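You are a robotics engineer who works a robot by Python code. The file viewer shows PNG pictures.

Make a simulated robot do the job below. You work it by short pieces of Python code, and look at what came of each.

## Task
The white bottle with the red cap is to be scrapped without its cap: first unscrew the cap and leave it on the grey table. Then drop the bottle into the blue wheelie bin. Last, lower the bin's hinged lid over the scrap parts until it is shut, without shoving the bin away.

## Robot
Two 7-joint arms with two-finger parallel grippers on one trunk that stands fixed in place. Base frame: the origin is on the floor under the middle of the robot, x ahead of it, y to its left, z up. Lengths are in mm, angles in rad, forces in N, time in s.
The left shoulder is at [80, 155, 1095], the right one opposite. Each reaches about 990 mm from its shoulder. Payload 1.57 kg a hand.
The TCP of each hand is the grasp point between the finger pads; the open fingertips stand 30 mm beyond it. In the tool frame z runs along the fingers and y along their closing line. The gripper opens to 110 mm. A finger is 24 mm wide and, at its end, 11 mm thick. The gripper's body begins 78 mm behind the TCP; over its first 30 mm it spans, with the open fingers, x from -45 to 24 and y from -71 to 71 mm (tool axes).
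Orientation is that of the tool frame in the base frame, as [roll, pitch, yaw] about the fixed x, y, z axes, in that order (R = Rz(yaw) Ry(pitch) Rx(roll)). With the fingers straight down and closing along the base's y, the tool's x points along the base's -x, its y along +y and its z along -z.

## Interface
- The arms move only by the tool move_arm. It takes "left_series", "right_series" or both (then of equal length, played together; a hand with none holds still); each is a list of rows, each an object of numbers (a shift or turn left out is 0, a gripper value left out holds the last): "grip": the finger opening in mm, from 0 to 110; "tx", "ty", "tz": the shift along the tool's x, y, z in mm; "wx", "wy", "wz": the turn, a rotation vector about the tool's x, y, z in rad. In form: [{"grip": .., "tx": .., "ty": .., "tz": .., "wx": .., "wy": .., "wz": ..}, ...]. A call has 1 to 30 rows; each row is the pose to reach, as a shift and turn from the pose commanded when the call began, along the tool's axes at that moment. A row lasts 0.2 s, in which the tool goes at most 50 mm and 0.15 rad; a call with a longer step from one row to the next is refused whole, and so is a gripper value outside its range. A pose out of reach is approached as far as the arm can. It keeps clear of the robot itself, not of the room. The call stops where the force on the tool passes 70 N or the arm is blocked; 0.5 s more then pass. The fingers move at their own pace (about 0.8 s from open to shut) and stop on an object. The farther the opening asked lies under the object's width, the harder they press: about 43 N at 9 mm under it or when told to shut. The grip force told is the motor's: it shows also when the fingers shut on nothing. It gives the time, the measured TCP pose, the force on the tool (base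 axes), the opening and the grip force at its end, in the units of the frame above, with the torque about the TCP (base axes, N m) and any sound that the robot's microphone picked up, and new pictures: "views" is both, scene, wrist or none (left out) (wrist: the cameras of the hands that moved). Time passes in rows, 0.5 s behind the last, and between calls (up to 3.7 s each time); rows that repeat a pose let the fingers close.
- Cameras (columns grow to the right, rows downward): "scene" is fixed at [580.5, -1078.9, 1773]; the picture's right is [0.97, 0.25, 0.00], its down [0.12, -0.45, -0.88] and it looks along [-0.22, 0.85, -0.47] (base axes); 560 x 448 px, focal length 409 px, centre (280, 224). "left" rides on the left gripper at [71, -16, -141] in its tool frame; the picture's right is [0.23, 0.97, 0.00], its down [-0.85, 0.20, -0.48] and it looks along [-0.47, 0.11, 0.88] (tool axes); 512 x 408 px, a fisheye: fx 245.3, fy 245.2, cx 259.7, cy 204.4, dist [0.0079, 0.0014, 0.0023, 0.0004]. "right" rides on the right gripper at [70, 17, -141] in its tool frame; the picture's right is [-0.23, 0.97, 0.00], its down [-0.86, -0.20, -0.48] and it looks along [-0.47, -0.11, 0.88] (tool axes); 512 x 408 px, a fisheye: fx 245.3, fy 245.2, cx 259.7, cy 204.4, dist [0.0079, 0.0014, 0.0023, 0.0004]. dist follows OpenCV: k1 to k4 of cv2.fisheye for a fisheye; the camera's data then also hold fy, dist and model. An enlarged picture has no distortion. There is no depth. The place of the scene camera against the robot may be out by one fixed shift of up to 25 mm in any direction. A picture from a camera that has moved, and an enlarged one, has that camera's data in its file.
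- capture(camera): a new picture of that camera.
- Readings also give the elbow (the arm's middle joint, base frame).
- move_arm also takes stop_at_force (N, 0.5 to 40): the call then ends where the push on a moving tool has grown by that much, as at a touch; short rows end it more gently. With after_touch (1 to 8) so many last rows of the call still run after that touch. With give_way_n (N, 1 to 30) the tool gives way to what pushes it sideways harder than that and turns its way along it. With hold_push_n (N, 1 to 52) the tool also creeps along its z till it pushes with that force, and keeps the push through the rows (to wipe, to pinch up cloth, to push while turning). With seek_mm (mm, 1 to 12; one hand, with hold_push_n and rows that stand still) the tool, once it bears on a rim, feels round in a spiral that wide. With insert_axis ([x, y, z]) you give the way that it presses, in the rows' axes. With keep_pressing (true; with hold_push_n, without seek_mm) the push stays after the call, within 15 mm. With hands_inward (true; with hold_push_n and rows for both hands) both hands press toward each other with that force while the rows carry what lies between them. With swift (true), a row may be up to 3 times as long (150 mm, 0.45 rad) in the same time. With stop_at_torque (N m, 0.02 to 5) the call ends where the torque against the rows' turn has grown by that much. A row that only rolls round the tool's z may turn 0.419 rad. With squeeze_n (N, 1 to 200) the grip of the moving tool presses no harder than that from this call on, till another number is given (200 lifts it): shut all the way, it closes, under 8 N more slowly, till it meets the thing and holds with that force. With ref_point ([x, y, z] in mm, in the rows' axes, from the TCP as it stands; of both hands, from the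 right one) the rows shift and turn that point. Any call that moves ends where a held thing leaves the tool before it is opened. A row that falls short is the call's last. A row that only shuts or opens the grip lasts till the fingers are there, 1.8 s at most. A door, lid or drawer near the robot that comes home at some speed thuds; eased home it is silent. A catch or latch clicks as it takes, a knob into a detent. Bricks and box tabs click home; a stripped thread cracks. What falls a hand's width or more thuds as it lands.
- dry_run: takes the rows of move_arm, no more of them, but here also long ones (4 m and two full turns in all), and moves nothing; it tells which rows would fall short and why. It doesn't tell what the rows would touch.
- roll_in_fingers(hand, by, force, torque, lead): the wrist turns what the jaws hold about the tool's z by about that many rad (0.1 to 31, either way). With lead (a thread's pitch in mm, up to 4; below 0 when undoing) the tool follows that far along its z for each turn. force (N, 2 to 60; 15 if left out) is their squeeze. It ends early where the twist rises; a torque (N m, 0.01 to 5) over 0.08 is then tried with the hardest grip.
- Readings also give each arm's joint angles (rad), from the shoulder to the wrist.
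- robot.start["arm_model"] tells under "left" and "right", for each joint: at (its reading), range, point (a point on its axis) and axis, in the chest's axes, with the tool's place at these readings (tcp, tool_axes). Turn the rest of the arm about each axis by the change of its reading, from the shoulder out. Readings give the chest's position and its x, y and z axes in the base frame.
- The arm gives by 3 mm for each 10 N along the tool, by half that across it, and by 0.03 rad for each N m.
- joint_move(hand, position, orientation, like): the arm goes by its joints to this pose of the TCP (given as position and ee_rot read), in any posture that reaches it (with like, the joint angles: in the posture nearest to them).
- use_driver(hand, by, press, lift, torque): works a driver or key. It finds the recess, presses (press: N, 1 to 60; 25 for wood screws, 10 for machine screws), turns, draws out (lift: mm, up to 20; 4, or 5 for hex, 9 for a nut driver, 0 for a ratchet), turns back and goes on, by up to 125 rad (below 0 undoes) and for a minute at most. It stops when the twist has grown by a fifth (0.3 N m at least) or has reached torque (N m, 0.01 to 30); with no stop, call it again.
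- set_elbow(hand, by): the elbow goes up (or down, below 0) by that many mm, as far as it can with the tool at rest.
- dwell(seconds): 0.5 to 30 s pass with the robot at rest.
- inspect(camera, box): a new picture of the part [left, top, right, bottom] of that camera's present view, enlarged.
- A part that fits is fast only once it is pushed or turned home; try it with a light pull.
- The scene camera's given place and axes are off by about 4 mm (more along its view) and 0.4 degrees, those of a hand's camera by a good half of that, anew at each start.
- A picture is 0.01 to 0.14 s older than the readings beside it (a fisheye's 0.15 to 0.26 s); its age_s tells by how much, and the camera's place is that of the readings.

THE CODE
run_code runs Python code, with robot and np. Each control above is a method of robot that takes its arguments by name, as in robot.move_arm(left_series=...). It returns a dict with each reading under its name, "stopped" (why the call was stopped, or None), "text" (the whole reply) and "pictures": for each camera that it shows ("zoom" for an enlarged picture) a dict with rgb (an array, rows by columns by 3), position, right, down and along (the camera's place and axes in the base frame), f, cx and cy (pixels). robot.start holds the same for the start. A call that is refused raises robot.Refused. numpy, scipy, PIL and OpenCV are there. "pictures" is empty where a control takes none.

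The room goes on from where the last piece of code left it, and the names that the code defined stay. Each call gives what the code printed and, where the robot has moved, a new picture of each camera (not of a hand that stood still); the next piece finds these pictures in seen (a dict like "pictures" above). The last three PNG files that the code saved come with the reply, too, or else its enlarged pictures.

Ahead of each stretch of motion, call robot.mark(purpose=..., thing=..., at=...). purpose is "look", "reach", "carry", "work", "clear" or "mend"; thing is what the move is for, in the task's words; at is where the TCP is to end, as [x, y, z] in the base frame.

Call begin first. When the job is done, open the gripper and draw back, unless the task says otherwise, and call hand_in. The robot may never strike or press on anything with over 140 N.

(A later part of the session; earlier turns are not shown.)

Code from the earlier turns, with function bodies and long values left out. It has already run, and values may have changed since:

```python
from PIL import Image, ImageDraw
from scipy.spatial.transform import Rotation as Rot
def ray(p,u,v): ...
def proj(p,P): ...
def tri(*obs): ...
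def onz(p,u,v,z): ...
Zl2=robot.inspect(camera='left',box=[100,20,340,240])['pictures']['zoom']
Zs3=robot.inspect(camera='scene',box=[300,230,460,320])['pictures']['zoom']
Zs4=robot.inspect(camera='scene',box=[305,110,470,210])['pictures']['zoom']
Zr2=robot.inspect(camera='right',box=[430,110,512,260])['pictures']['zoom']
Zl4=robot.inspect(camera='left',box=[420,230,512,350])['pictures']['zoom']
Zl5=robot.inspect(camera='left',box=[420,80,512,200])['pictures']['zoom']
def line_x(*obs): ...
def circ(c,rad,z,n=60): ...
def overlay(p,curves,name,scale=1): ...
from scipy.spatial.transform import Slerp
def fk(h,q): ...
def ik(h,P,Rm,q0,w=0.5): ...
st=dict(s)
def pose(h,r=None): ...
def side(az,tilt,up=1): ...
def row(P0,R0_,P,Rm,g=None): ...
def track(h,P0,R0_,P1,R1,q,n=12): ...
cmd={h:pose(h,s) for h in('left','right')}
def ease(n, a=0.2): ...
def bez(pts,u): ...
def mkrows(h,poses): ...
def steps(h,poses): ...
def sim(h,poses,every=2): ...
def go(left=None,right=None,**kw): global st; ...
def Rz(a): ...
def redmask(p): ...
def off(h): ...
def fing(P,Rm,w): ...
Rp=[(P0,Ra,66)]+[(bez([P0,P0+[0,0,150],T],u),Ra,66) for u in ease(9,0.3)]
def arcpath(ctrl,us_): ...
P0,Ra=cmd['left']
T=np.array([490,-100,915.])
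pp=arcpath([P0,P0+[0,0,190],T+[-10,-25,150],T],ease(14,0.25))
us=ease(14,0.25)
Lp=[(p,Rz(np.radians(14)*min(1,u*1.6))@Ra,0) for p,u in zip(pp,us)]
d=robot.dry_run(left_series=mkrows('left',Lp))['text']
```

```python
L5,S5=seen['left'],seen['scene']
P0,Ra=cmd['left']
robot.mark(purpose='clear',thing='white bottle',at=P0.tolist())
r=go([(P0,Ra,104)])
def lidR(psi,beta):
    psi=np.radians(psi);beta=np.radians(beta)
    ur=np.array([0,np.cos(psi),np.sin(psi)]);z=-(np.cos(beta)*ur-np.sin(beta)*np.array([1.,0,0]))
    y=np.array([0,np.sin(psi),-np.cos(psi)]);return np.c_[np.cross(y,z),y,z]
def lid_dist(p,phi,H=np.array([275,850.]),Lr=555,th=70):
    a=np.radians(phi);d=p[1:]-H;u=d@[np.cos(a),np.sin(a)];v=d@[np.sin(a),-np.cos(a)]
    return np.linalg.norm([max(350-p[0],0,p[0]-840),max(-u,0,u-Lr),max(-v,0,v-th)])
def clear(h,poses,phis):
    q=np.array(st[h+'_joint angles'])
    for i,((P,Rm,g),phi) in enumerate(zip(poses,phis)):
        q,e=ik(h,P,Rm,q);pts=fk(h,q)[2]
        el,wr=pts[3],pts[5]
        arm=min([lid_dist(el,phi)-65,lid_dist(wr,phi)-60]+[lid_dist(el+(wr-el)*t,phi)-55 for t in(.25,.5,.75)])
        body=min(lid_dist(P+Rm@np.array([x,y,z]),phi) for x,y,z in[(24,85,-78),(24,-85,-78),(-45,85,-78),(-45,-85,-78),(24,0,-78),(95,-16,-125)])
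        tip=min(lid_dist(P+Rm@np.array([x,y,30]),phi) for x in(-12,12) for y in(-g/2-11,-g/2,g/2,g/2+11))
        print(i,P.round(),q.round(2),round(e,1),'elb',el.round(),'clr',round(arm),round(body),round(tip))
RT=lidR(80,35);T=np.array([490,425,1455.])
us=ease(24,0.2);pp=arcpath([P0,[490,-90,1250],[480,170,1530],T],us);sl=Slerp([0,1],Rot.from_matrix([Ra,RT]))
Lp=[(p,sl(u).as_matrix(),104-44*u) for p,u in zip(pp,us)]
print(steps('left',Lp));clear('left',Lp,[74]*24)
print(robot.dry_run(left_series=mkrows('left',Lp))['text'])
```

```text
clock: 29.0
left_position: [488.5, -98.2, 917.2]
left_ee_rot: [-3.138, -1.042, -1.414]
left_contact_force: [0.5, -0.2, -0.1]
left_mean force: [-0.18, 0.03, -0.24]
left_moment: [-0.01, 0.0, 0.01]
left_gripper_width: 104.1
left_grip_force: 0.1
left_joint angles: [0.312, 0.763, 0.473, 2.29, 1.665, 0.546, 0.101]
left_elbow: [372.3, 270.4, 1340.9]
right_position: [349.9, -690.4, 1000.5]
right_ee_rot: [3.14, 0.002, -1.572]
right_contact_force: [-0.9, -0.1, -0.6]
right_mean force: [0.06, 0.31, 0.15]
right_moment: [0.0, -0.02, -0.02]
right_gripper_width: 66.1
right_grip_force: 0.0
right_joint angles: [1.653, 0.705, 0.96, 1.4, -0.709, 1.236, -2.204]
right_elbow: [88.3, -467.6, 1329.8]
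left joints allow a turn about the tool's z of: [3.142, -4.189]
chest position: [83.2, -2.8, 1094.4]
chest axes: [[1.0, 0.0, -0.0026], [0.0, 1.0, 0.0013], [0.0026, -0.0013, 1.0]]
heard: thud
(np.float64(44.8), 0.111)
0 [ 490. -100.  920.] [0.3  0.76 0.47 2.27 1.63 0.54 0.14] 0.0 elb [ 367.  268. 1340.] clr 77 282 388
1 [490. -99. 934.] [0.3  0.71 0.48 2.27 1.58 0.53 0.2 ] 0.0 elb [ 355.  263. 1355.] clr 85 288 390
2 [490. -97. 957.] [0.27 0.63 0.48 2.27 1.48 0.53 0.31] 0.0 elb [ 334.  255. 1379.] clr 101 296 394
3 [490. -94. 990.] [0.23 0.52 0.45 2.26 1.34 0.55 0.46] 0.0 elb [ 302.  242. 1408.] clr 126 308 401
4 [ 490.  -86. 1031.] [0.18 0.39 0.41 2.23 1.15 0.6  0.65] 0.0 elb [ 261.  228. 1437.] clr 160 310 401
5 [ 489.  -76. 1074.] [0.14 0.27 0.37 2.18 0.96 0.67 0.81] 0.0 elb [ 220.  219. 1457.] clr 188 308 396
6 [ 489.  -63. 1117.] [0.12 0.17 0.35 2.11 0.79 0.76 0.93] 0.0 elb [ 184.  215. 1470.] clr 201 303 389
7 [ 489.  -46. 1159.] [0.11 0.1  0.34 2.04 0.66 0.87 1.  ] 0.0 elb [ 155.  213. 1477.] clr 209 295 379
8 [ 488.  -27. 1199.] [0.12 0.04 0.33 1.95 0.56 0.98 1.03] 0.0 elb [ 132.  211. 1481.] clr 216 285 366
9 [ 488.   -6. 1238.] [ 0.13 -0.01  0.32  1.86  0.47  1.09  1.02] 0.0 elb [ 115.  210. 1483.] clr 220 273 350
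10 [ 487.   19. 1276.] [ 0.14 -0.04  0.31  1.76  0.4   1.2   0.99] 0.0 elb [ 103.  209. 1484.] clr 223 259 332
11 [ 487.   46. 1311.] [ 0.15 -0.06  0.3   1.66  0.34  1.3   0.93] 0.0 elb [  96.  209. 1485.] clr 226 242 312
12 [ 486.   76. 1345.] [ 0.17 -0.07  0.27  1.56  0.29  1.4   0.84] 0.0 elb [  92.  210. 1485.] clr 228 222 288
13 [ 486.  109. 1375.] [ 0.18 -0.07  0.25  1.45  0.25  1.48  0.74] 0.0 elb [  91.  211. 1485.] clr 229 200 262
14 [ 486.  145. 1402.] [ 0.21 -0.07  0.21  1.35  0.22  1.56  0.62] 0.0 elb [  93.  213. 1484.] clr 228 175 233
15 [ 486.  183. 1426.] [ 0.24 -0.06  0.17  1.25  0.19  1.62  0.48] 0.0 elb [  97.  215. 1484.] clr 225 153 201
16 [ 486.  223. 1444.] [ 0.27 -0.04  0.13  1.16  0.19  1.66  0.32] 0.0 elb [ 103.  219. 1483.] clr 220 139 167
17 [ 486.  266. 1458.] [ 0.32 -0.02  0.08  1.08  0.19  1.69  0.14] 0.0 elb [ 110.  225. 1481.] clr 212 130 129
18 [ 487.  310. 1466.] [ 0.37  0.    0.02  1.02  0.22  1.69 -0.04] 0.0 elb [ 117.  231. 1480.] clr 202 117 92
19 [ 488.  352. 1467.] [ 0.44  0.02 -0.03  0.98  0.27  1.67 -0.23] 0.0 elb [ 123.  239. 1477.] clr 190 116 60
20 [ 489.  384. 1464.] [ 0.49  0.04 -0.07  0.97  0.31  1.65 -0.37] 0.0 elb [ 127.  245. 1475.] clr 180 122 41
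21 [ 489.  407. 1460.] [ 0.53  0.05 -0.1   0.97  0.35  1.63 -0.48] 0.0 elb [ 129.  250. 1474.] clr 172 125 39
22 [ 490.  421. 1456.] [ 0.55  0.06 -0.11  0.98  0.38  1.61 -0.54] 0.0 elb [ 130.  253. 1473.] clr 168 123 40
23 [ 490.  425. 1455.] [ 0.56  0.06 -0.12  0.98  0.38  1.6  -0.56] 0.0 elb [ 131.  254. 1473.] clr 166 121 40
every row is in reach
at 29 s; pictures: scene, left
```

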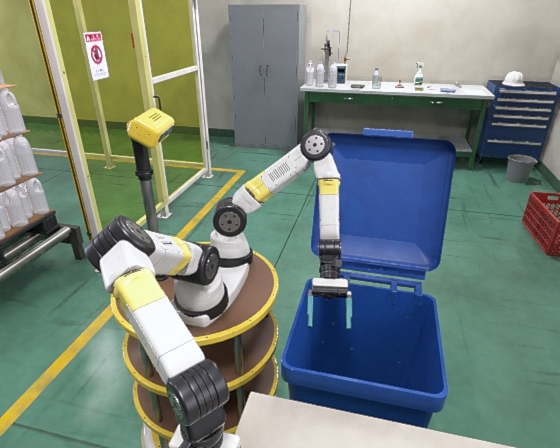

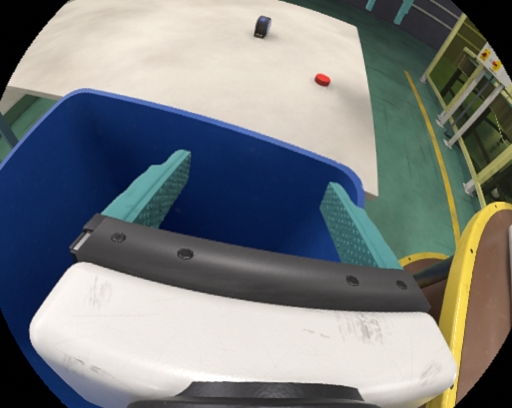

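```python
L6=seen['left']
ctrl=[P0,[490,-90,1250],[480,170,1530],T];slA=sl
us=0.68*ease(16,0.2);pp=arcpath(ctrl,us)
Lp=[(p,slA(u).as_matrix(),104-44*u) for p,u in zip(pp,us)]
print(steps('left',Lp))
robot.mark(purpose='reach',thing="bin's hinged lid",at=[520,428,1392])
r=go(Lp)
L7=robot.capture(camera='left')['pictures']['left']
def zoomat(cam,p,P,half):
    u,v=proj(p,P);W,H=p['rgb'].shape[1],p['rgb'].shape[0]
    b=[max(0,u-half),max(0,v-half),min(W,u+half),min(H,v+half)];print(b)
    return robot.inspect(camera=cam,box=[int(x) for x in b])['pictures']['zoom']
Zb=zoomat('left',L7,[600,10,40],50)
Zt1=zoomat('left',L7,[560,425,1370],75)
```

```text
(np.float64(45.7), 0.113)
clock: 32.6
left_position: [482.5, 161.0, 1414.2]
left_ee_rot: [-2.677, 0.078, -2.558]
left_contact_force: [0.1, -0.1, 0.7]
left_moment: [0.02, -0.01, 0.01]
left_gripper_width: 75.7
left_grip_force: 0.0
left_joint angles: [0.215, -0.077, 0.183, 1.314, 0.213, 1.588, 0.548]
left_elbow: [89.8, 214.5, 1483.2]
right_position: [349.8, -690.4, 1000.5]
right_ee_rot: [3.14, 0.004, -1.572]
right_contact_force: [0.4, 0.4, 0.1]
right_moment: [-0.03, -0.01, 0.01]
right_gripper_width: 66.1
right_grip_force: 0.1
right_joint angles: [1.651, 0.707, 0.96, 1.398, -0.709, 1.236, -2.204]
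right_elbow: [92.0, -470.9, 1331.4]
left joints allow a turn about the tool's z of: [3.491, -2.443]
chest position: [82.2, -0.2, 1094.0]
chest axes: [[1.0, 0.0, -0.002], [0.0, 1.0, 0.0012], [0.002, -0.0012, 1.0]]
[np.float64(286.4519871711501), np.float64(48.99236331239277), np.float64(386.4519871711501), np.float64(148.99236331239277)]
[np.float64(286.47319796156387), np.float64(297.9666861822353), np.float64(436.47319796156387), 408]
at 33 s; pictures: scene, left, 070_zoom.png, 071_zoom.png
```

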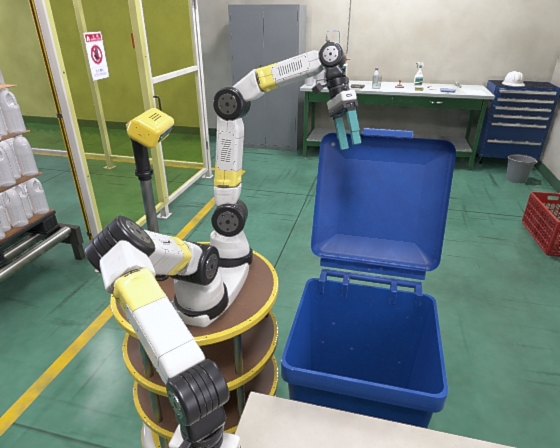

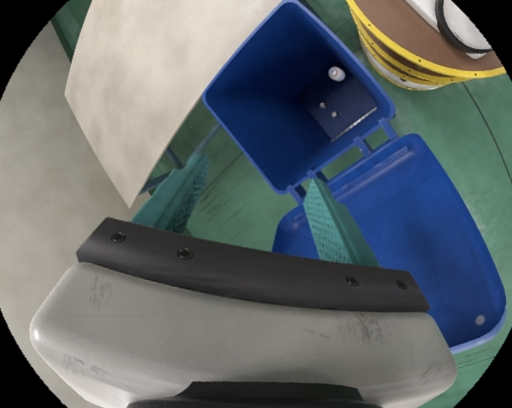

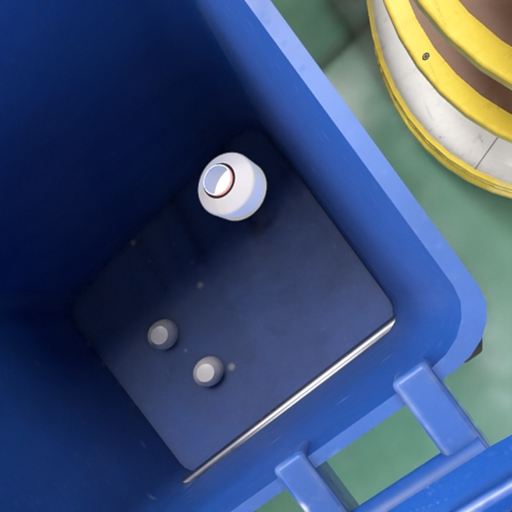

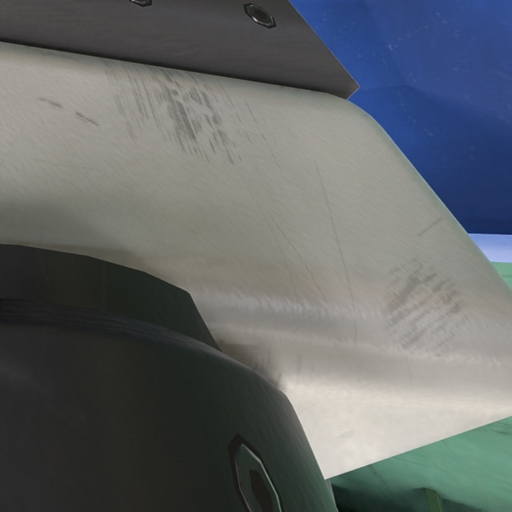

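```python
Zh1=robot.inspect(camera='left',box=[340,90,440,190])['pictures']['zoom']
print('dot',tri((L7,480,320),(Zl5,420,461),(Zs4,96,170)))
us=0.68+0.32*ease(9,0.28);pp=arcpath(ctrl,us)
Lp=[(p,slA(u).as_matrix(),104-44*u) for p,u in zip(pp,us)]
print(steps('left',Lp))
r=go(Lp)
L8=robot.capture(camera='left')['pictures']['left']
Zt2=zoomat('left',L8,[530,425,1370],70)
Zs9=robot.inspect(camera='scene',box=[310,85,430,175])['pictures']['zoom']
```

```text
dot (array([ 397.671,  455.048, 1308.405]), [4.8, 4.5, 5.1])
(np.float64(42.4), 0.105)
clock: 35.0
left_position: [486.6, 425.7, 1457.4]
left_ee_rot: [-2.927, 0.604, -3.018]
left_contact_force: [0.0, -0.2, -0.7]
left_moment: [-0.01, 0.03, 0.0]
left_gripper_width: 60.9
left_grip_force: 0.0
left_joint angles: [0.524, 0.054, -0.173, 0.984, 0.4, 1.611, -0.571]
left_elbow: [126.7, 252.6, 1473.0]
right_position: [349.9, -690.2, 1000.6]
right_ee_rot: [3.14, 0.002, -1.572]
right_contact_force: [-0.4, -0.1, 0.0]
right_moment: [0.01, 0.01, 0.02]
right_gripper_width: 66.1
right_grip_force: 0.0
right_joint angles: [1.651, 0.707, 0.96, 1.398, -0.709, 1.236, -2.204]
right_elbow: [92.0, -470.9, 1331.4]
left joints allow a turn about the tool's z of: [2.443, -3.491]
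chest position: [82.3, 0.2, 1094.0]
chest axes: [[1.0, 0.0, -0.002], [0.0, 1.0, 0.0008], [0.002, -0.0008, 1.0]]
[np.float64(207.19171581734167), np.float64(75.82844276089975), np.float64(347.1917158173417), np.float64(215.82844276089975)]
at 35 s; pictures: scene, left, 073_zoom.png, 076_zoom.png, 077_zoom.png
```

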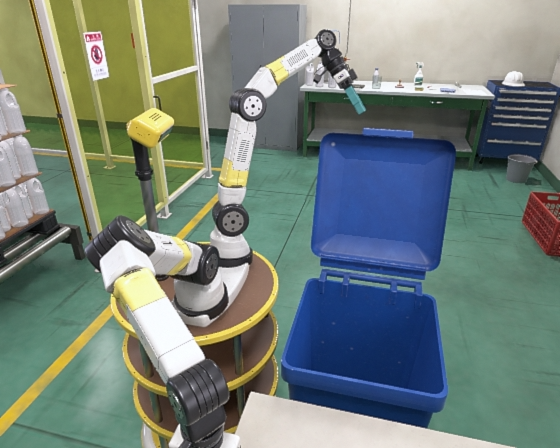

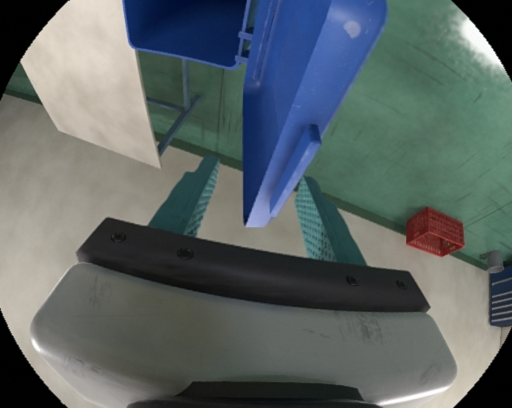

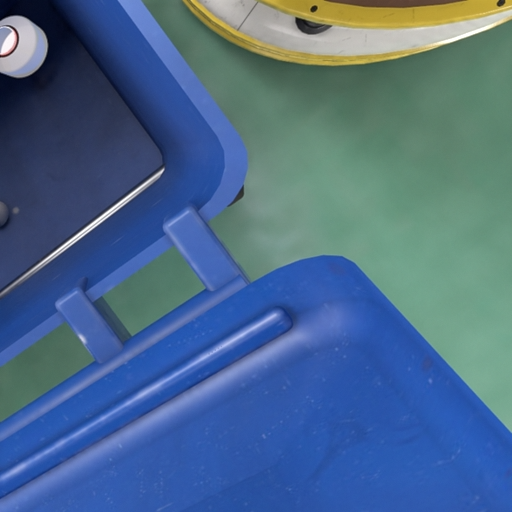

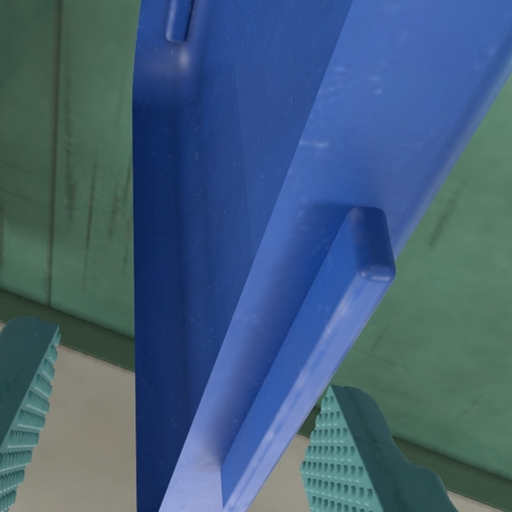

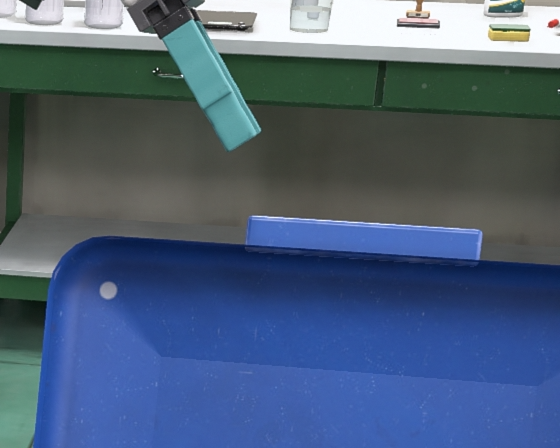

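```python
print('tab tip near',tri((Zt2,361,273),(Zs9,249,218)),tri((Zt2,361,273),(Zl4,397,90)))
print('tab base near',tri((Zt2,351,210),(Zs9,246,247)),tri((Zt2,351,210),(Zl4,345,62)))
print('tab tip far',tri((Zt2,224,508),(Zs9,482,231)))
print('tab base far',tri((Zt2,220,463),(Zs9,478,263)))
print('skirt edge',line_x((Zt2,353,0),(Zt2,160,511),(Zs9,150,238),(Zs9,555,265)))
def onx(p,u,v,x):
    o,d=ray(p,u,v);return o+d*(x-o[0])/d[0]
for q in[(351,210),(384,209),(396,276),(360,272)]:print(onx(Zt2,*q,500))
print('dot',tri((L8,352,29),(L7,480,320),(Zl5,420,461)))
print('ridge near',tri((Zh1,286,314),(Zr2,444,111)),'ridge far',tri((Zt2,176,41),(Zr2,292,403),(Zs3,441,200)))
print('bracket',tri((Zh1,249,283),(Zr2,356,114),(Zs3,79,203)))
print('front rim',line_x((L6,110,92),(L6,300,144),(Zl2,96,150),(Zl2,118,400),(L7,215,78),(L7,270,14)))
Zh2=robot.inspect(camera='left',box=[205,0,295,90])['pictures']['zoom']
Zt3=robot.inspect(camera='left',box=[290,0,410,130])['pictures']['zoom']
```

```text
tab tip near (array([ 500.985,  452.234, 1376.569]), [0.6, 0.6]) (array([ 507.796,  453.663, 1369.587]), [0.6, 0.6])
tab base near (array([ 501.258,  444.82 , 1355.242]), [0.6, 0.6]) (array([ 507.825,  445.872, 1347.566]), [0.7, 0.7])
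tab tip far (array([ 676.83 ,  453.996, 1374.364]), [3.2, 3.2])
tab base far (array([ 676.983,  445.383, 1351.984]), [2.8, 2.8])
skirt edge (array([ 425.161, 1362.398]), [444, 724, 426, 733], array([-0.999,  1.003, -0.259,  0.247]))
[ 500.     444.703 1357.587]
[ 500.     453.569 1352.469]
[ 500.     461.447 1374.823]
[ 500.     451.762 1378.164]
dot (array([ 404.038,  446.483, 1315.37 ]), [7.7, 5.3, 6.8])
ridge near (array([402.895, 297.256, 903.448]), [0.1, 0.1]) ridge far (array([792.547, 296.538, 906.031]), [1.9, 4.6, 3.7])
bracket (array([406.533, 274.984, 852.159]), [4.3, 1.0, 3.3])
front rim (array([-237.783,  847.318]), [742, 461, 406, 794, 735, 453], array([ 2.279, -1.851, -2.272, -2.312,  2.12 ,  2.048]))
at 35 s; pictures: 079_zoom.png, 080_zoom.png
```

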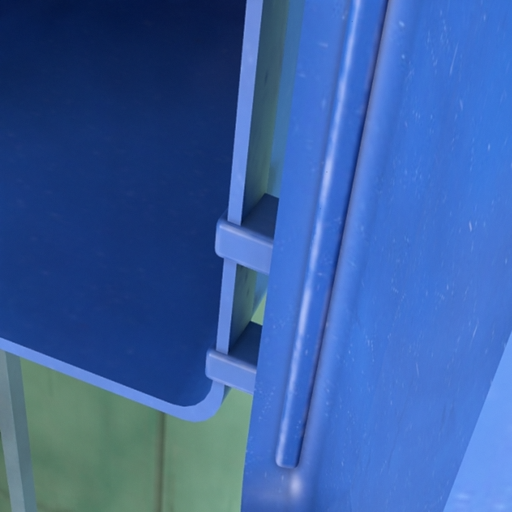

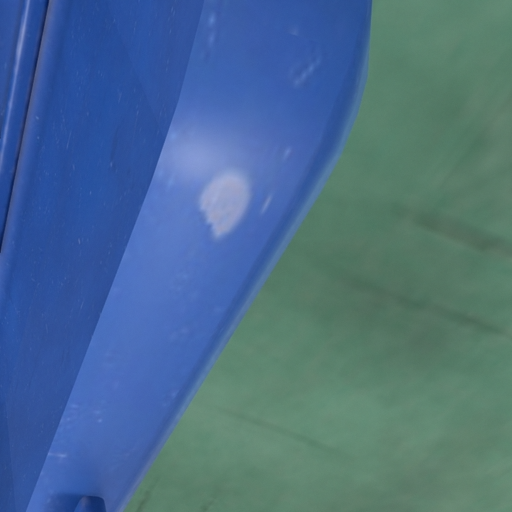

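```python
P,Rm=pose('left')
for sg in(-1,1):
  for x in(12,-12):
    print(sg,x,proj(Zs9,P+Rm@np.array([x,sg*(30.5+(11 if sg<0 else 0)),30])),proj(Zt2,P+Rm@np.array([x,sg*30.5,30])))
def Rx(deg):return Rot.from_rotvec([np.radians(deg),0,0]).as_matrix()
def about(P,H,deg):
    c=np.array([0,H[0],H[1]]);return c+Rx(deg)@(P-c)
H=np.array([268,855.])
tip=np.array([520,458,1370.]);ur=np.array([0,np.cos(np.radians(70)),np.sin(np.radians(70))])
G=tip+ur*(29.7-17);RG=lidR(70,45)
ang=list(range(0,111,10))
arc=[(about(G,H,a),Rx(a)@RG,10) for a in ang]
clear('left',arc,[70+a for a in ang])
print(robot.dry_run(left_series=mkrows('left',arc))['text'])
```

```text
-1 12 [240.086 165.604] [ 69.029 327.363]
-1 -12 [268.778 147.979] [ 53.582 421.859]
1 12 [245.94  160.945] [327.192 384.375]
1 -12 [273.38  144.084] [297.411 472.352]
0 [ 520.  462. 1382.] [ 0.61  0.07 -0.23  1.29  0.7   1.35 -0.76] 0.0 elb [ 126.  260. 1472.] clr 109 37 0
1 [ 520.  368. 1408.] [ 0.53 -0.14 -0.01  1.46  0.42  1.15 -0.58] 0.0 elb [  67.  211. 1485.] clr 119 38 0
2 [ 520.  270. 1417.] [ 0.54 -0.26  0.28  1.59  0.15  1.01 -0.33] 0.0 elb [  28.  174. 1485.] clr 124 39 0
3 [ 520.  173. 1409.] [ 0.65 -0.35  0.65  1.68 -0.08  0.95 -0.07] 0.0 elb [  12.  135. 1482.] clr 125 39 0
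4 [ 520.   78. 1384.] [ 0.91 -0.46  1.06  1.72 -0.18  0.92  0.1 ] 0.0 elb [  10.   69. 1473.] clr 126 40 0
5 [ 520.  -11. 1343.] [ 1.11 -0.66  1.35  1.72 -0.16  0.92  0.17] 0.0 elb [  11.  -17. 1442.] clr 126 40 0
6 [ 520.  -91. 1287.] [ 1.23 -0.87  1.53  1.68 -0.13  0.95  0.23] 0.0 elb [  16.  -95. 1392.] clr 127 39 0
7 [ 520. -161. 1218.] [ 1.3  -1.09  1.68  1.6  -0.11  1.    0.29] 0.0 elb [  25. -159. 1326.] clr 126 39 0
8 [ 520. -217. 1138.] [ 1.36 -1.3   1.79  1.47 -0.1   1.08  0.34] 0.0 elb [  39. -204. 1250.] clr 119 39 0
9 [ 520. -259. 1049.] [ 1.45 -1.46  1.96  1.31 -0.21  1.2   0.45] 0.0 elb [  67. -228. 1187.] clr 110 38 0
10 [ 520. -285.  955.] [ 1.71 -1.46  2.56  1.09 -0.78  1.5   0.76] 1.0 elb [ 157. -224. 1169.] clr 85 37 0
11 [ 520. -294.  857.] [ 1.65 -1.46  2.56  1.3  -0.8   1.31  0.79] 80.4 elb [ 131. -228. 1170.] clr 76 36 0
every row is in reach
at 35 s; pictures: scene
```

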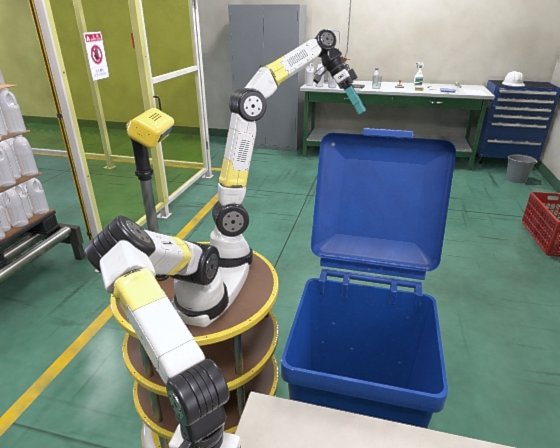

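```python
def lidpose(phi,beta,H,rad_tip,voff,xc=535,depth=17,dpsi=0):
    # pose from the deepest finger corner (tool 12,0,30), which sits 'depth' inside the tab's tip
    a=np.radians(phi);ur=np.array([0,np.cos(a),np.sin(a)]);tn=np.array([0,np.sin(a),-np.cos(a)])
    K=np.array([xc,H[0],H[1]])+ur*(rad_tip-depth)+tn*voff
    Rm=lidR(phi+dpsi,beta);return K-Rm@np.array([12,0,30.]),Rm
def uv(p,H,phi):
    a=np.radians(phi);d=np.array(p)[-2:]-H;return d@[np.cos(a),np.sin(a)],d@[np.sin(a),-np.cos(a)]
u0,v0=uv(tip,H,70);print(u0,v0)
phis=np.linspace(70,182,29)
for name,bf in (('45',lambda p:45),('35',lambda p:35),('25-45',lambda p:np.interp(p,[70,120,175],[25,25,45])),('30-52',lambda p:np.interp(p,[70,120,175],[30,30,52]))):
    arc=[(*lidpose(p,bf(p),H,u0,v0),10) for p in phis]
    d=robot.dry_run(left_series=mkrows('left',arc));print(name,d['text'],d.keys())
arc=[(*lidpose(p,np.interp(p,[70,120,175],[25,25,45]),H,u0,v0),10) for p in phis]
clear('left',arc[::2],phis[::2])
```

```text
548.9255269366198 2.4012241366031346
45 every row is in reach dict_keys(['stopped', 'text', 'every row is in reach', 'pictures'])
35 left hand would fall short: row 28, 29 (row 28: joint 6 at its end (1 is at the shoulder); short by 5.0 mm and 0.017 rad; no clear posture reaches the last pose from here; it does with the tool turned by [-0.297, 0.227, -0.367] rad about the base axes) dict_keys(['stopped', 'text', 'left hand would fall short', 'pictures'])
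25-45 every row is in reach dict_keys(['stopped', 'text', 'every row is in reach', 'pictures'])
30-52 every row is in reach dict_keys(['stopped', 'text', 'every row is in reach', 'pictures'])
0 [ 533.  463. 1384.] [ 0.62  0.35 -0.16  0.73  0.5   1.82 -0.54] 0.0 elb [ 216.  316. 1428.] clr 91 72 0
1 [ 533.  388. 1406.] [ 0.43  0.16 -0.09  0.97  0.26  1.65 -0.43] 0.0 elb [ 171.  261. 1463.] clr 108 73 0
2 [ 533.  310. 1418.] [ 0.27  0.04  0.04  1.12  0.01  1.53 -0.24] 0.0 elb [ 134.  230. 1478.] clr 117 74 0
3 [ 533.  231. 1418.] [ 0.12 -0.    0.19  1.23 -0.24  1.49 -0.01] 0.0 elb [ 117.  215. 1482.] clr 120 75 0
4 [ 533.  153. 1407.] [-0.04  0.02  0.33  1.3  -0.48  1.51  0.24] 0.0 elb [ 125.  204. 1483.] clr 118 76 0
5 [ 533.   77. 1386.] [-0.22  0.11  0.42  1.34 -0.7   1.59  0.46] 0.0 elb [ 154.  185. 1480.] clr 108 77 0
6 [ 533.    5. 1354.] [-0.4   0.25  0.46  1.35 -0.87  1.69  0.64] 0.0 elb [ 195.  149. 1471.] clr 96 77 0
7 [ 532.  -62. 1313.] [-0.55  0.4   0.45  1.36 -1.    1.76  0.79] 0.0 elb [ 227.  101. 1456.] clr 88 76 0
8 [ 530. -122. 1262.] [-0.69  0.56  0.43  1.36 -1.11  1.81  0.89] 0.0 elb [ 253.   45. 1431.] clr 81 73 0
9 [ 529. -175. 1204.] [-0.79  0.73  0.39  1.34 -1.21  1.85  0.95] 0.0 elb [ 271.  -15. 1394.] clr 74 70 0
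10 [ 527. -219. 1139.] [-0.88  0.91  0.34  1.28 -1.29  1.89  0.98] 0.0 elb [ 282.  -73. 1345.] clr 65 64 0
11 [ 526. -253. 1068.] [-0.95  1.1   0.29  1.2  -1.36  1.91  0.98] 0.0 elb [ 284. -123. 1285.] clr 56 55 0
12 [ 524. -277.  993.] [-1.01  1.3   0.24  1.09 -1.42  1.92  0.95] 0.0 elb [ 280. -163. 1214.] clr 45 47 0
13 [ 522. -290.  916.] [-1.05  1.51  0.19  0.95 -1.49  1.92  0.89] 0.0 elb [ 270. -188. 1135.] clr 33 38 0
14 [ 522. -293.  838.] [-1.08  1.78  0.13  0.65 -1.54  1.94  0.73] 0.0 elb [ 251. -194. 1029.] clr 19 36 0
at 35 s; pictures: scene
```

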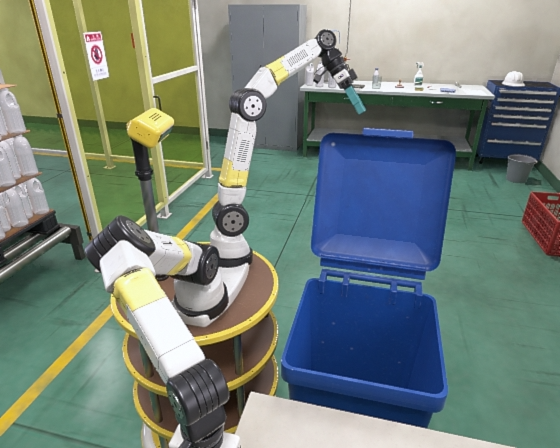

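```python
tip=np.array([520,458,1367.]);u0,v0=uv(tip,H,70)
G,RG=lidpose(70,30,H,u0,v0,xc=533,depth=15)
P0,Ra=cmd['left'];T=G+off('left');sl=Slerp([0,1],Rot.from_matrix([Ra,RG]))
us=ease(7,0.35);pp=arcpath([P0,T+75*ur+[-15,0,0],T],us)
Lp=[(p,sl(u).as_matrix(),60-20*u**2) for p,u in zip(pp,us)]
for p,Rm,g in Lp: print(np.round(np.array(uv(p-off('left')+Rm@np.array([12,0,30.]),H,70))-[u0,v0],1),round(g))
print(steps('left',Lp))
robot.mark(purpose='reach',thing="bin's hinged lid",at=G.tolist())
r=go(Lp)
L9=robot.capture(camera='left')['pictures']['left']
Zt4=robot.inspect(camera='left',box=[190,100,330,240])['pictures']['zoom']
Zs10=robot.inspect(camera='scene',box=[335,95,430,170])['pictures']['zoom']
```

```text
[ 44.1 -51.6] 60
[ 46.1 -38.7] 59
[ 42.3 -19.3] 57
[26.3 -5.3] 53
[ 4.7 -0.3] 47
[-10.1   0.2] 42
[-15.   0.] 40
(np.float64(24.3), 0.043)
clock: 37.1
left_position: [529.5, 463.7, 1384.3]
left_ee_rot: [-2.747, 0.487, -2.946]
left_contact_force: [-0.5, -0.9, 0.8]
left_moment: [0.01, -0.02, 0.04]
left_gripper_width: 38.9
left_grip_force: 0.2
left_joint angles: [0.614, 0.255, -0.195, 0.918, 0.543, 1.681, -0.606]
left_elbow: [186.5, 299.6, 1445.3]
right_position: [349.9, -690.0, 1000.8]
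right_ee_rot: [3.14, 0.002, -1.572]
right_contact_force: [-0.4, 0.2, -0.5]
right_moment: [0.03, 0.02, 0.01]
right_gripper_width: 66.1
right_grip_force: 0.0
right_joint angles: [1.651, 0.707, 0.96, 1.398, -0.709, 1.236, -2.204]
right_elbow: [92.0, -470.9, 1331.4]
left joints allow a turn about the tool's z of: [2.443, -3.665]
chest position: [81.9, -0.6, 1096.2]
chest axes: [[1.0, 0.0, -0.0022], [0.0, 1.0, 0.0006], [0.0022, -0.0006, 1.0]]
at 37 s; pictures: scene, left, 090_zoom.png, 091_zoom.png
```

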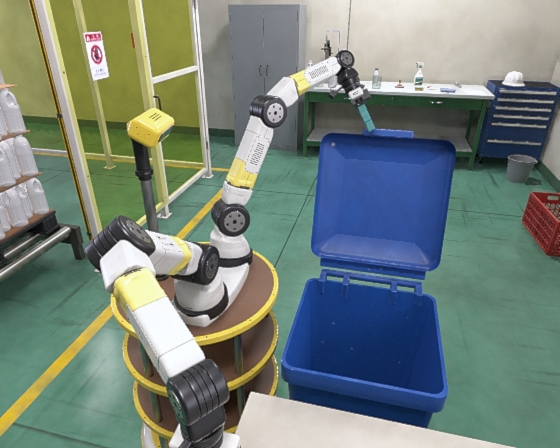

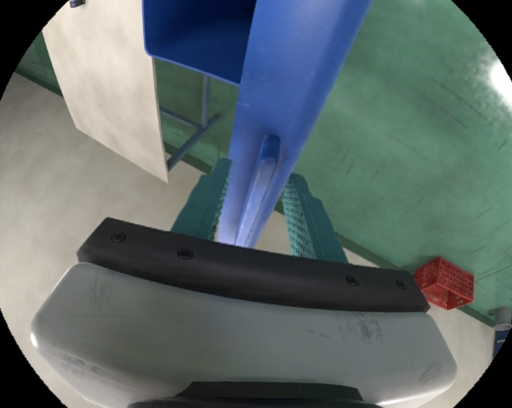

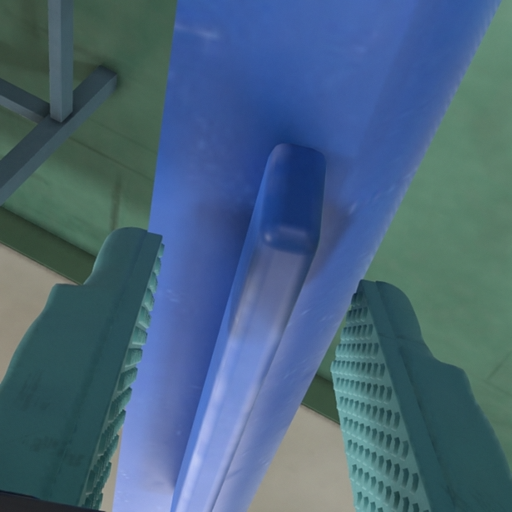

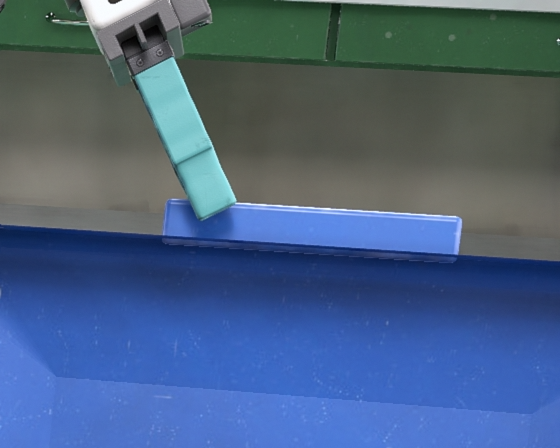

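```python
P,Rm=pose('left');K=P+Rm@np.array([12,0,30.])
tp,e=tri((Zt2,378,273),(Zt4,288,240));print('tip',tp,e,uv(tp,H,70))
bs,e=tri((Zt2,367,207),(Zt4,299,146));print('base',bs,e,uv(bs,H,70))
print('K',K,uv(K,H,70),proj(Zt4,K),proj(Zt4,K+Rm[:,1]*20.5),proj(Zt4,K-Rm[:,1]*20.5))
print(proj(Zs10,K-Rm[:,1]*30.5),proj(Zs10,K-Rm[:,1]*19.5),proj(Zs10,tp),proj(Zs10,bs))
```

```text
tip [ 507.998  458.332 1368.604] [0.5, 0.5] (np.float64(547.7269941724849), np.float64(3.1902593488796245))
base [ 507.224  450.017 1346.205] [0.3, 0.3] (np.float64(523.8357254267972), np.float64(3.0381350718343976))
K [ 534.052  452.845 1354.209] (np.float64(532.3240432572679), np.float64(2.9575481759387174)) [266.457 262.531] [356.179 282.273] [174.524 242.304]
[216.993 235.322] [217.306 236.822] [178.748 211.753] [173.077 250.141]
at 37 s; pictures: none, as the robot has not moved
```

```python
tip0=tp.copy();u0,v0=uv(tip0,H,70)
o=off('left');print(o)
G,RG=lidpose(70,30,H,u0,v0,xc=534,depth=17.5)
robot.mark(purpose='work',thing="bin's hinged lid",at=[522,-292,858])
r=go([(G+o,RG,30),(G+o,RG,9)])
if np.linalg.norm(r['left_contact_force'])<8:
    phis=70+25*ease(10,0.3)
    Lp=[(lambda P,Rm:(P+o,Rm,9))(*lidpose(p,30,H,u0,v0,xc=534,depth=17.5)) for p in phis]
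    print(steps('left',Lp))
    Zt5=robot.inspect(camera='left',box=[190,100,330,240])['pictures']['zoom']
    if r['left_gripper_width']<16:
        r=go(Lp)
        Zt6=robot.inspect(camera='left',box=[190,100,330,240])['pictures']['zoom']
        Zs11=robot.inspect(camera='scene',box=[305,95,480,235])['pictures']['zoom']
```

```text
[ 2.292 -0.592 -3.743]
clock: 38.4
left_position: [529.3, 464.0, 1380.7]
left_ee_rot: [-2.746, 0.491, -2.949]
left_contact_force: [3.9, 2.0, 0.9]
left_moment: [-0.07, -0.3, -0.12]
left_gripper_width: 12.1
left_grip_force: 14.1
left_joint angles: [0.614, 0.251, -0.195, 0.929, 0.543, 1.676, -0.611]
left_elbow: [185.4, 297.0, 1447.9]
right_position: [349.9, -689.9, 1000.9]
right_ee_rot: [3.14, 0.002, -1.572]
right_contact_force: [0.4, -0.4, 0.3]
right_moment: [-0.01, 0.06, -0.03]
right_gripper_width: 66.1
right_grip_force: 0.0
right_joint angles: [1.651, 0.707, 0.96, 1.398, -0.709, 1.236, -2.204]
right_elbow: [92.0, -470.9, 1331.4]
left joints allow a turn about the tool's z of: [2.443, -3.665]
chest position: [82.2, -0.4, 1096.2]
chest axes: [[1.0, 0.0, -0.0024], [0.0, 1.0, 0.0005], [0.0024, -0.0005, 1.0]]
(np.float64(35.0), 0.062)
clock: 40.7
left_position: [529.1, 222.3, 1413.8]
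left_ee_rot: [3.037, 0.523, 3.09]
left_contact_force: [0.2, 0.5, -5.8]
left_moment: [-0.03, -0.12, -0.01]
left_gripper_width: 12.1
left_grip_force: 13.0
left_joint angles: [0.122, -0.094, 0.199, 1.377, -0.243, 1.34, 0.007]
left_elbow: [83.4, 208.6, 1485.6]
right_position: [349.9, -690.3, 1000.6]
right_ee_rot: [3.14, 0.002, -1.572]
right_contact_force: [0.2, -0.8, 0.3]
right_moment: [0.02, 0.0, 0.0]
right_gripper_width: 66.1
right_grip_force: 0.1
right_joint angles: [1.651, 0.707, 0.96, 1.4, -0.709, 1.236, -2.204]
right_elbow: [92.0, -470.9, 1331.4]
left joints allow a turn about the tool's z of: [2.967, -2.967]
chest position: [81.8, -1.1, 1096.2]
chest axes: [[1.0, 0.0001, -0.0021], [-0.0001, 1.0, 0.0011], [0.0021, -0.0011, 1.0]]
at 41 s; pictures: scene, left, 094_zoom.png, 096_zoom.png, 097_zoom.png
```

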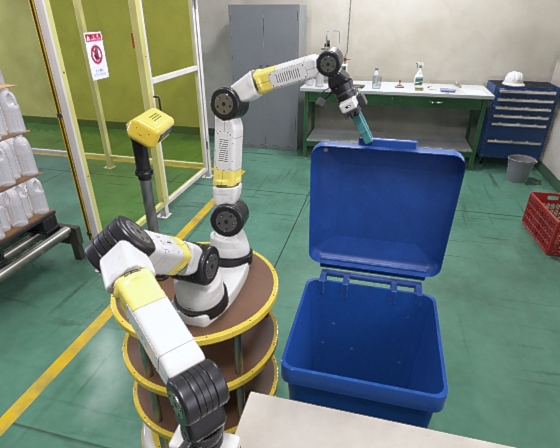

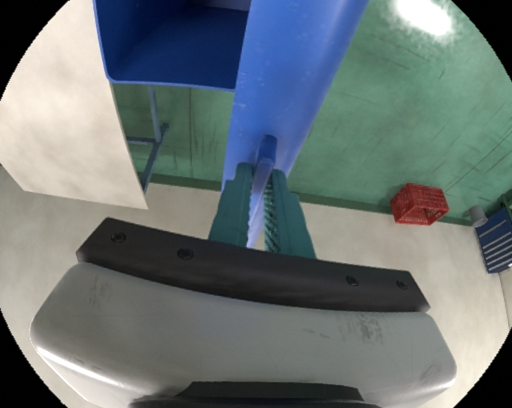

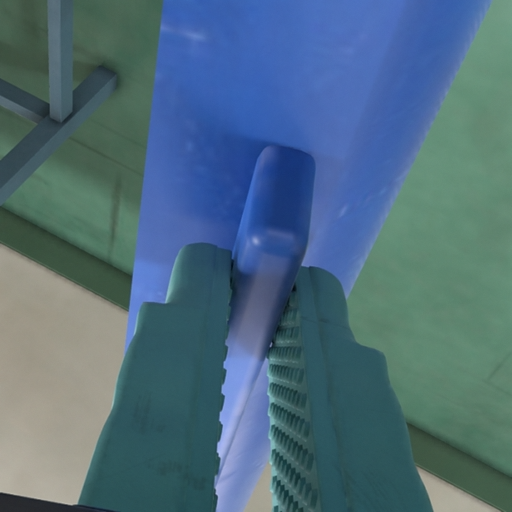

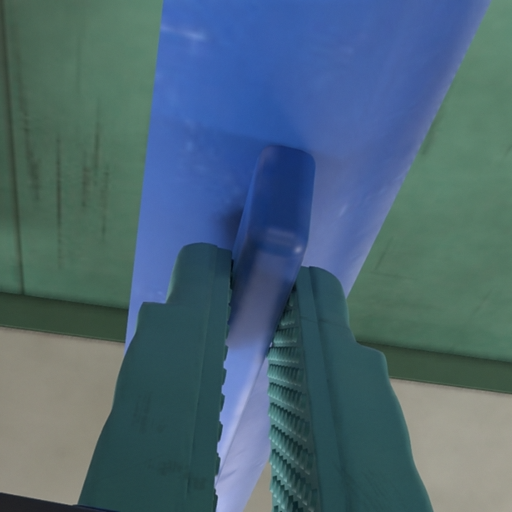

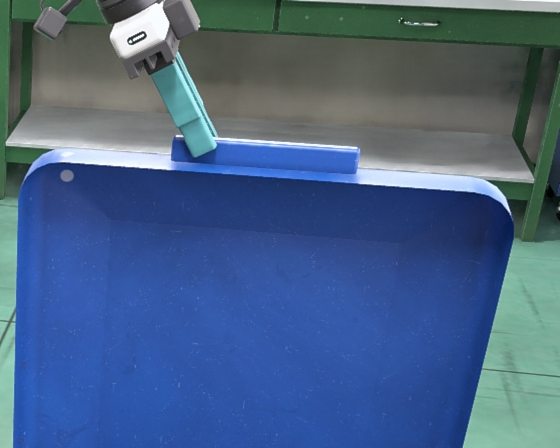

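```python
obs=[(np.array([529.3,464.0,1380.7]),Rot.from_euler('xyz',[-2.746,0.491,-2.949]).as_matrix()),pose('left')]
def phi_of(Rm): return np.degrees(np.arctan2(Rm[1,1],-Rm[2,1]))%360
Ks=[P+Rm@np.array([12,0,30.]) for P,Rm in obs];ph=[phi_of(Rm) for P,Rm in obs];print(Ks,ph)
def centre(a,b,deg):
    Rr=Rx(deg)[1:,1:];return np.linalg.solve(np.eye(2)-Rr,b[-2:]-Rr@a[-2:])
for dd in(-.3,0,.3):print(centre(Ks[0],Ks[1],ph[1]-ph[0]+dd))
print([uv(k,H,p) for k,p in zip(Ks,(70,95))],off('left'))
Zs12=robot.inspect(camera='scene',box=[300,230,460,320])['pictures']['zoom']
```

```text
[array([ 533.938,  453.126, 1350.629]), array([ 533.762,  225.195, 1381.959])] [np.float64(70.13345405183689), np.float64(95.18927154609781)]
[267.783 846.996]
[268.665 853.412]
[269.526 859.68 ]
[(np.float64(529.0559773269334), np.float64(4.446282170880719)), (np.float64(528.6839369649407), np.float64(3.2858316706672643))] [ 2.585 -0.714 -2.197]
at 41 s; pictures: 099_zoom.png
```

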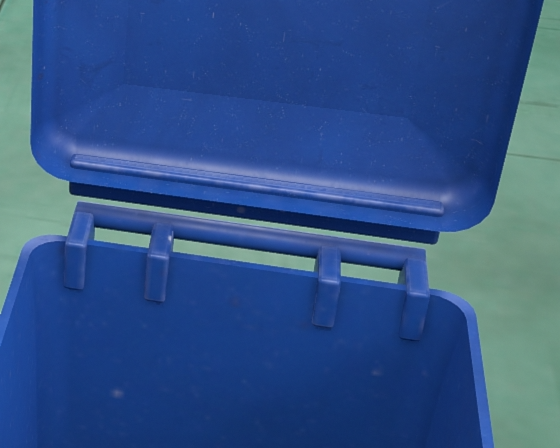

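```python
H=np.array([268.6,855.])
Kc=cmd['left'][0]+cmd['left'][1]@np.array([12,0,30.]);uc,vc=uv(Kc-off('left'),H,95);o=off('left');print(uc,vc)
beta=lambda p:np.interp(p,[95,115,175],[30,30,48])
def arcrows(phis,H,u,v,o,xc=533.8,g=9):
    return [(lambda P,Rm:(P+o,Rm,g))(*lidpose(p,beta(p),H,u,v,xc=xc,depth=0)) for p in phis]
d=robot.dry_run(left_series=mkrows('left',arcrows(np.linspace(98,182,29),H,uc,vc,o)))['text'];print(d)
Lp=arcrows(95+40*ease(14,0.25),H,uc-0.5,vc,o);print(steps('left',Lp))
if 'every row' in d:
    r=go(Lp)
    Zt7=robot.inspect(camera='left',box=[190,100,330,240])['pictures']['zoom']
    P,Rm=pose('left');K=P+Rm@np.array([12,0,30.]);print(K,uv(K,H,135),phi_of(Rm),off('left'),uv(np.array(r['left_contact_force']),np.zeros(2),135))
```

```text
528.7281460693507 2.5788145257435695
every row is in reach
(np.float64(37.2), 0.069)
clock: 44.0
left_position: [526.1, -125.4, 1251.9]
left_ee_rot: [2.253, 0.429, 2.667]
left_contact_force: [1.1, -1.3, -2.9]
left_moment: [-0.23, 0.06, -0.05]
left_gripper_width: 12.2
left_grip_force: 13.3
left_joint angles: [-0.572, 0.543, 0.623, 1.506, -1.236, 1.803, 0.991]
left_elbow: [261.8, 63.3, 1433.5]
right_position: [350.0, -690.4, 1000.5]
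right_ee_rot: [3.14, 0.004, -1.572]
right_contact_force: [0.5, -0.2, -0.6]
right_moment: [-0.01, 0.01, 0.02]
right_gripper_width: 66.1
right_grip_force: 0.0
right_joint angles: [1.653, 0.702, 0.962, 1.405, -0.707, 1.234, -2.203]
right_elbow: [89.7, -468.1, 1335.1]
left joints allow a turn about the tool's z of: [4.014, -2.094]
chest position: [81.8, -2.5, 1094.7]
chest axes: [[1.0, -0.0001, -0.0026], [0.0001, 1.0, 0.0023], [0.0026, -0.0023, 1.0]]
[ 534.033 -103.297 1229.707] (np.float64(527.9287760648008), np.float64(1.9874544462549804)) 134.89819646927498 [ 2.359 -0.553 -1.61 ] (np.float64(-1.1313708498984762), np.float64(-2.9698484809834995))
at 44 s; pictures: scene, left, 102_zoom.png
```

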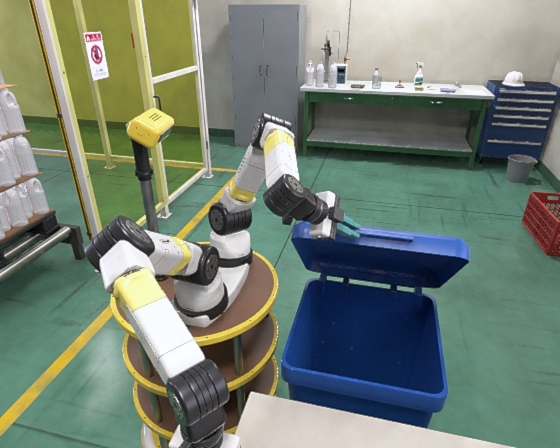

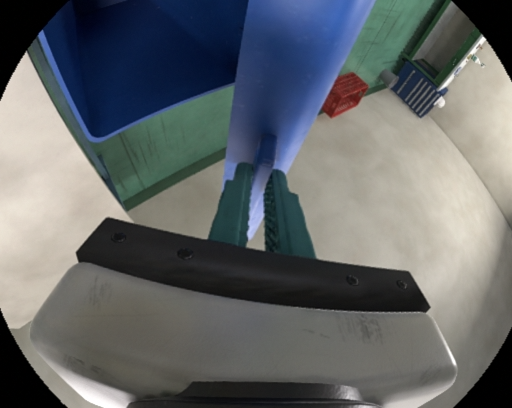

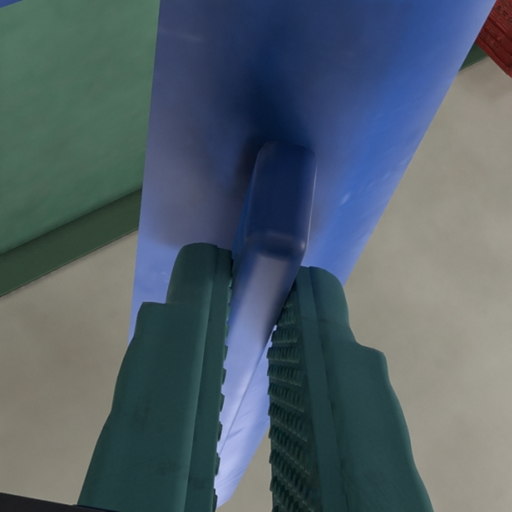

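```python
phis=135+39*ease(14,0.28)
Lp=[arcrows([p],H,uc-0.5-0.7*(p-135)/39,vc,o)[0] for p in phis];print(steps('left',Lp))
d=robot.dry_run(left_series=mkrows('left',Lp+arcrows([177,180,182],H,uc-1.2,vc,o)))['text'];print(d)
if 'every row' in d:
    r=go(Lp)
    P,Rm=pose('left');K=P+Rm@np.array([12,0,30.]);print(K,uv(K,H,174),phi_of(Rm),off('left'),uv(np.array(r['left_contact_force']),np.zeros(2),174))
    Zt8=robot.inspect(camera='left',box=[110,60,330,240])['pictures']['zoom']
    Zs13=robot.inspect(camera='scene',box=[230,260,470,448])['pictures']['zoom']
```

```text
(np.float64(37.7), 0.07)
every row is in reach
clock: 47.3
left_position: [519.5, -286.9, 913.6]
left_ee_rot: [1.647, 0.083, 2.311]
left_contact_force: [-0.1, -7.4, -3.5]
left_moment: [-0.35, 0.16, 0.05]
left_gripper_width: 12.2
left_grip_force: 13.7
left_joint angles: [-1.136, 1.45, 0.017, 1.086, -1.346, 1.782, 0.955]
left_elbow: [247.0, -196.5, 1161.2]
right_position: [349.9, -690.6, 1000.5]
right_ee_rot: [3.14, 0.004, -1.572]
right_contact_force: [0.3, -0.1, -0.9]
right_moment: [0.02, 0.02, 0.0]
right_gripper_width: 66.1
right_grip_force: 0.1
right_joint angles: [1.655, 0.7, 0.962, 1.408, -0.707, 1.232, -2.201]
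right_elbow: [88.2, -466.8, 1332.2]
left joints allow a turn about the tool's z of: [3.84, -1.222]
chest position: [83.1, -3.9, 1094.9]
chest axes: [[1.0, 0.0, -0.0024], [0.0, 1.0, 0.0035], [0.0024, -0.0035, 1.0]]
[ 533.648 -258.036  910.329] (np.float64(529.5343956306518), np.float64(-0.02243222107597205)) 173.54755761804924 [ 2.772  1.511 -0.052] (np.float64(6.9936124042884344), np.float64(-4.254337261969594))
at 47 s; pictures: scene, left, 106_zoom.png, 107_zoom.png
```

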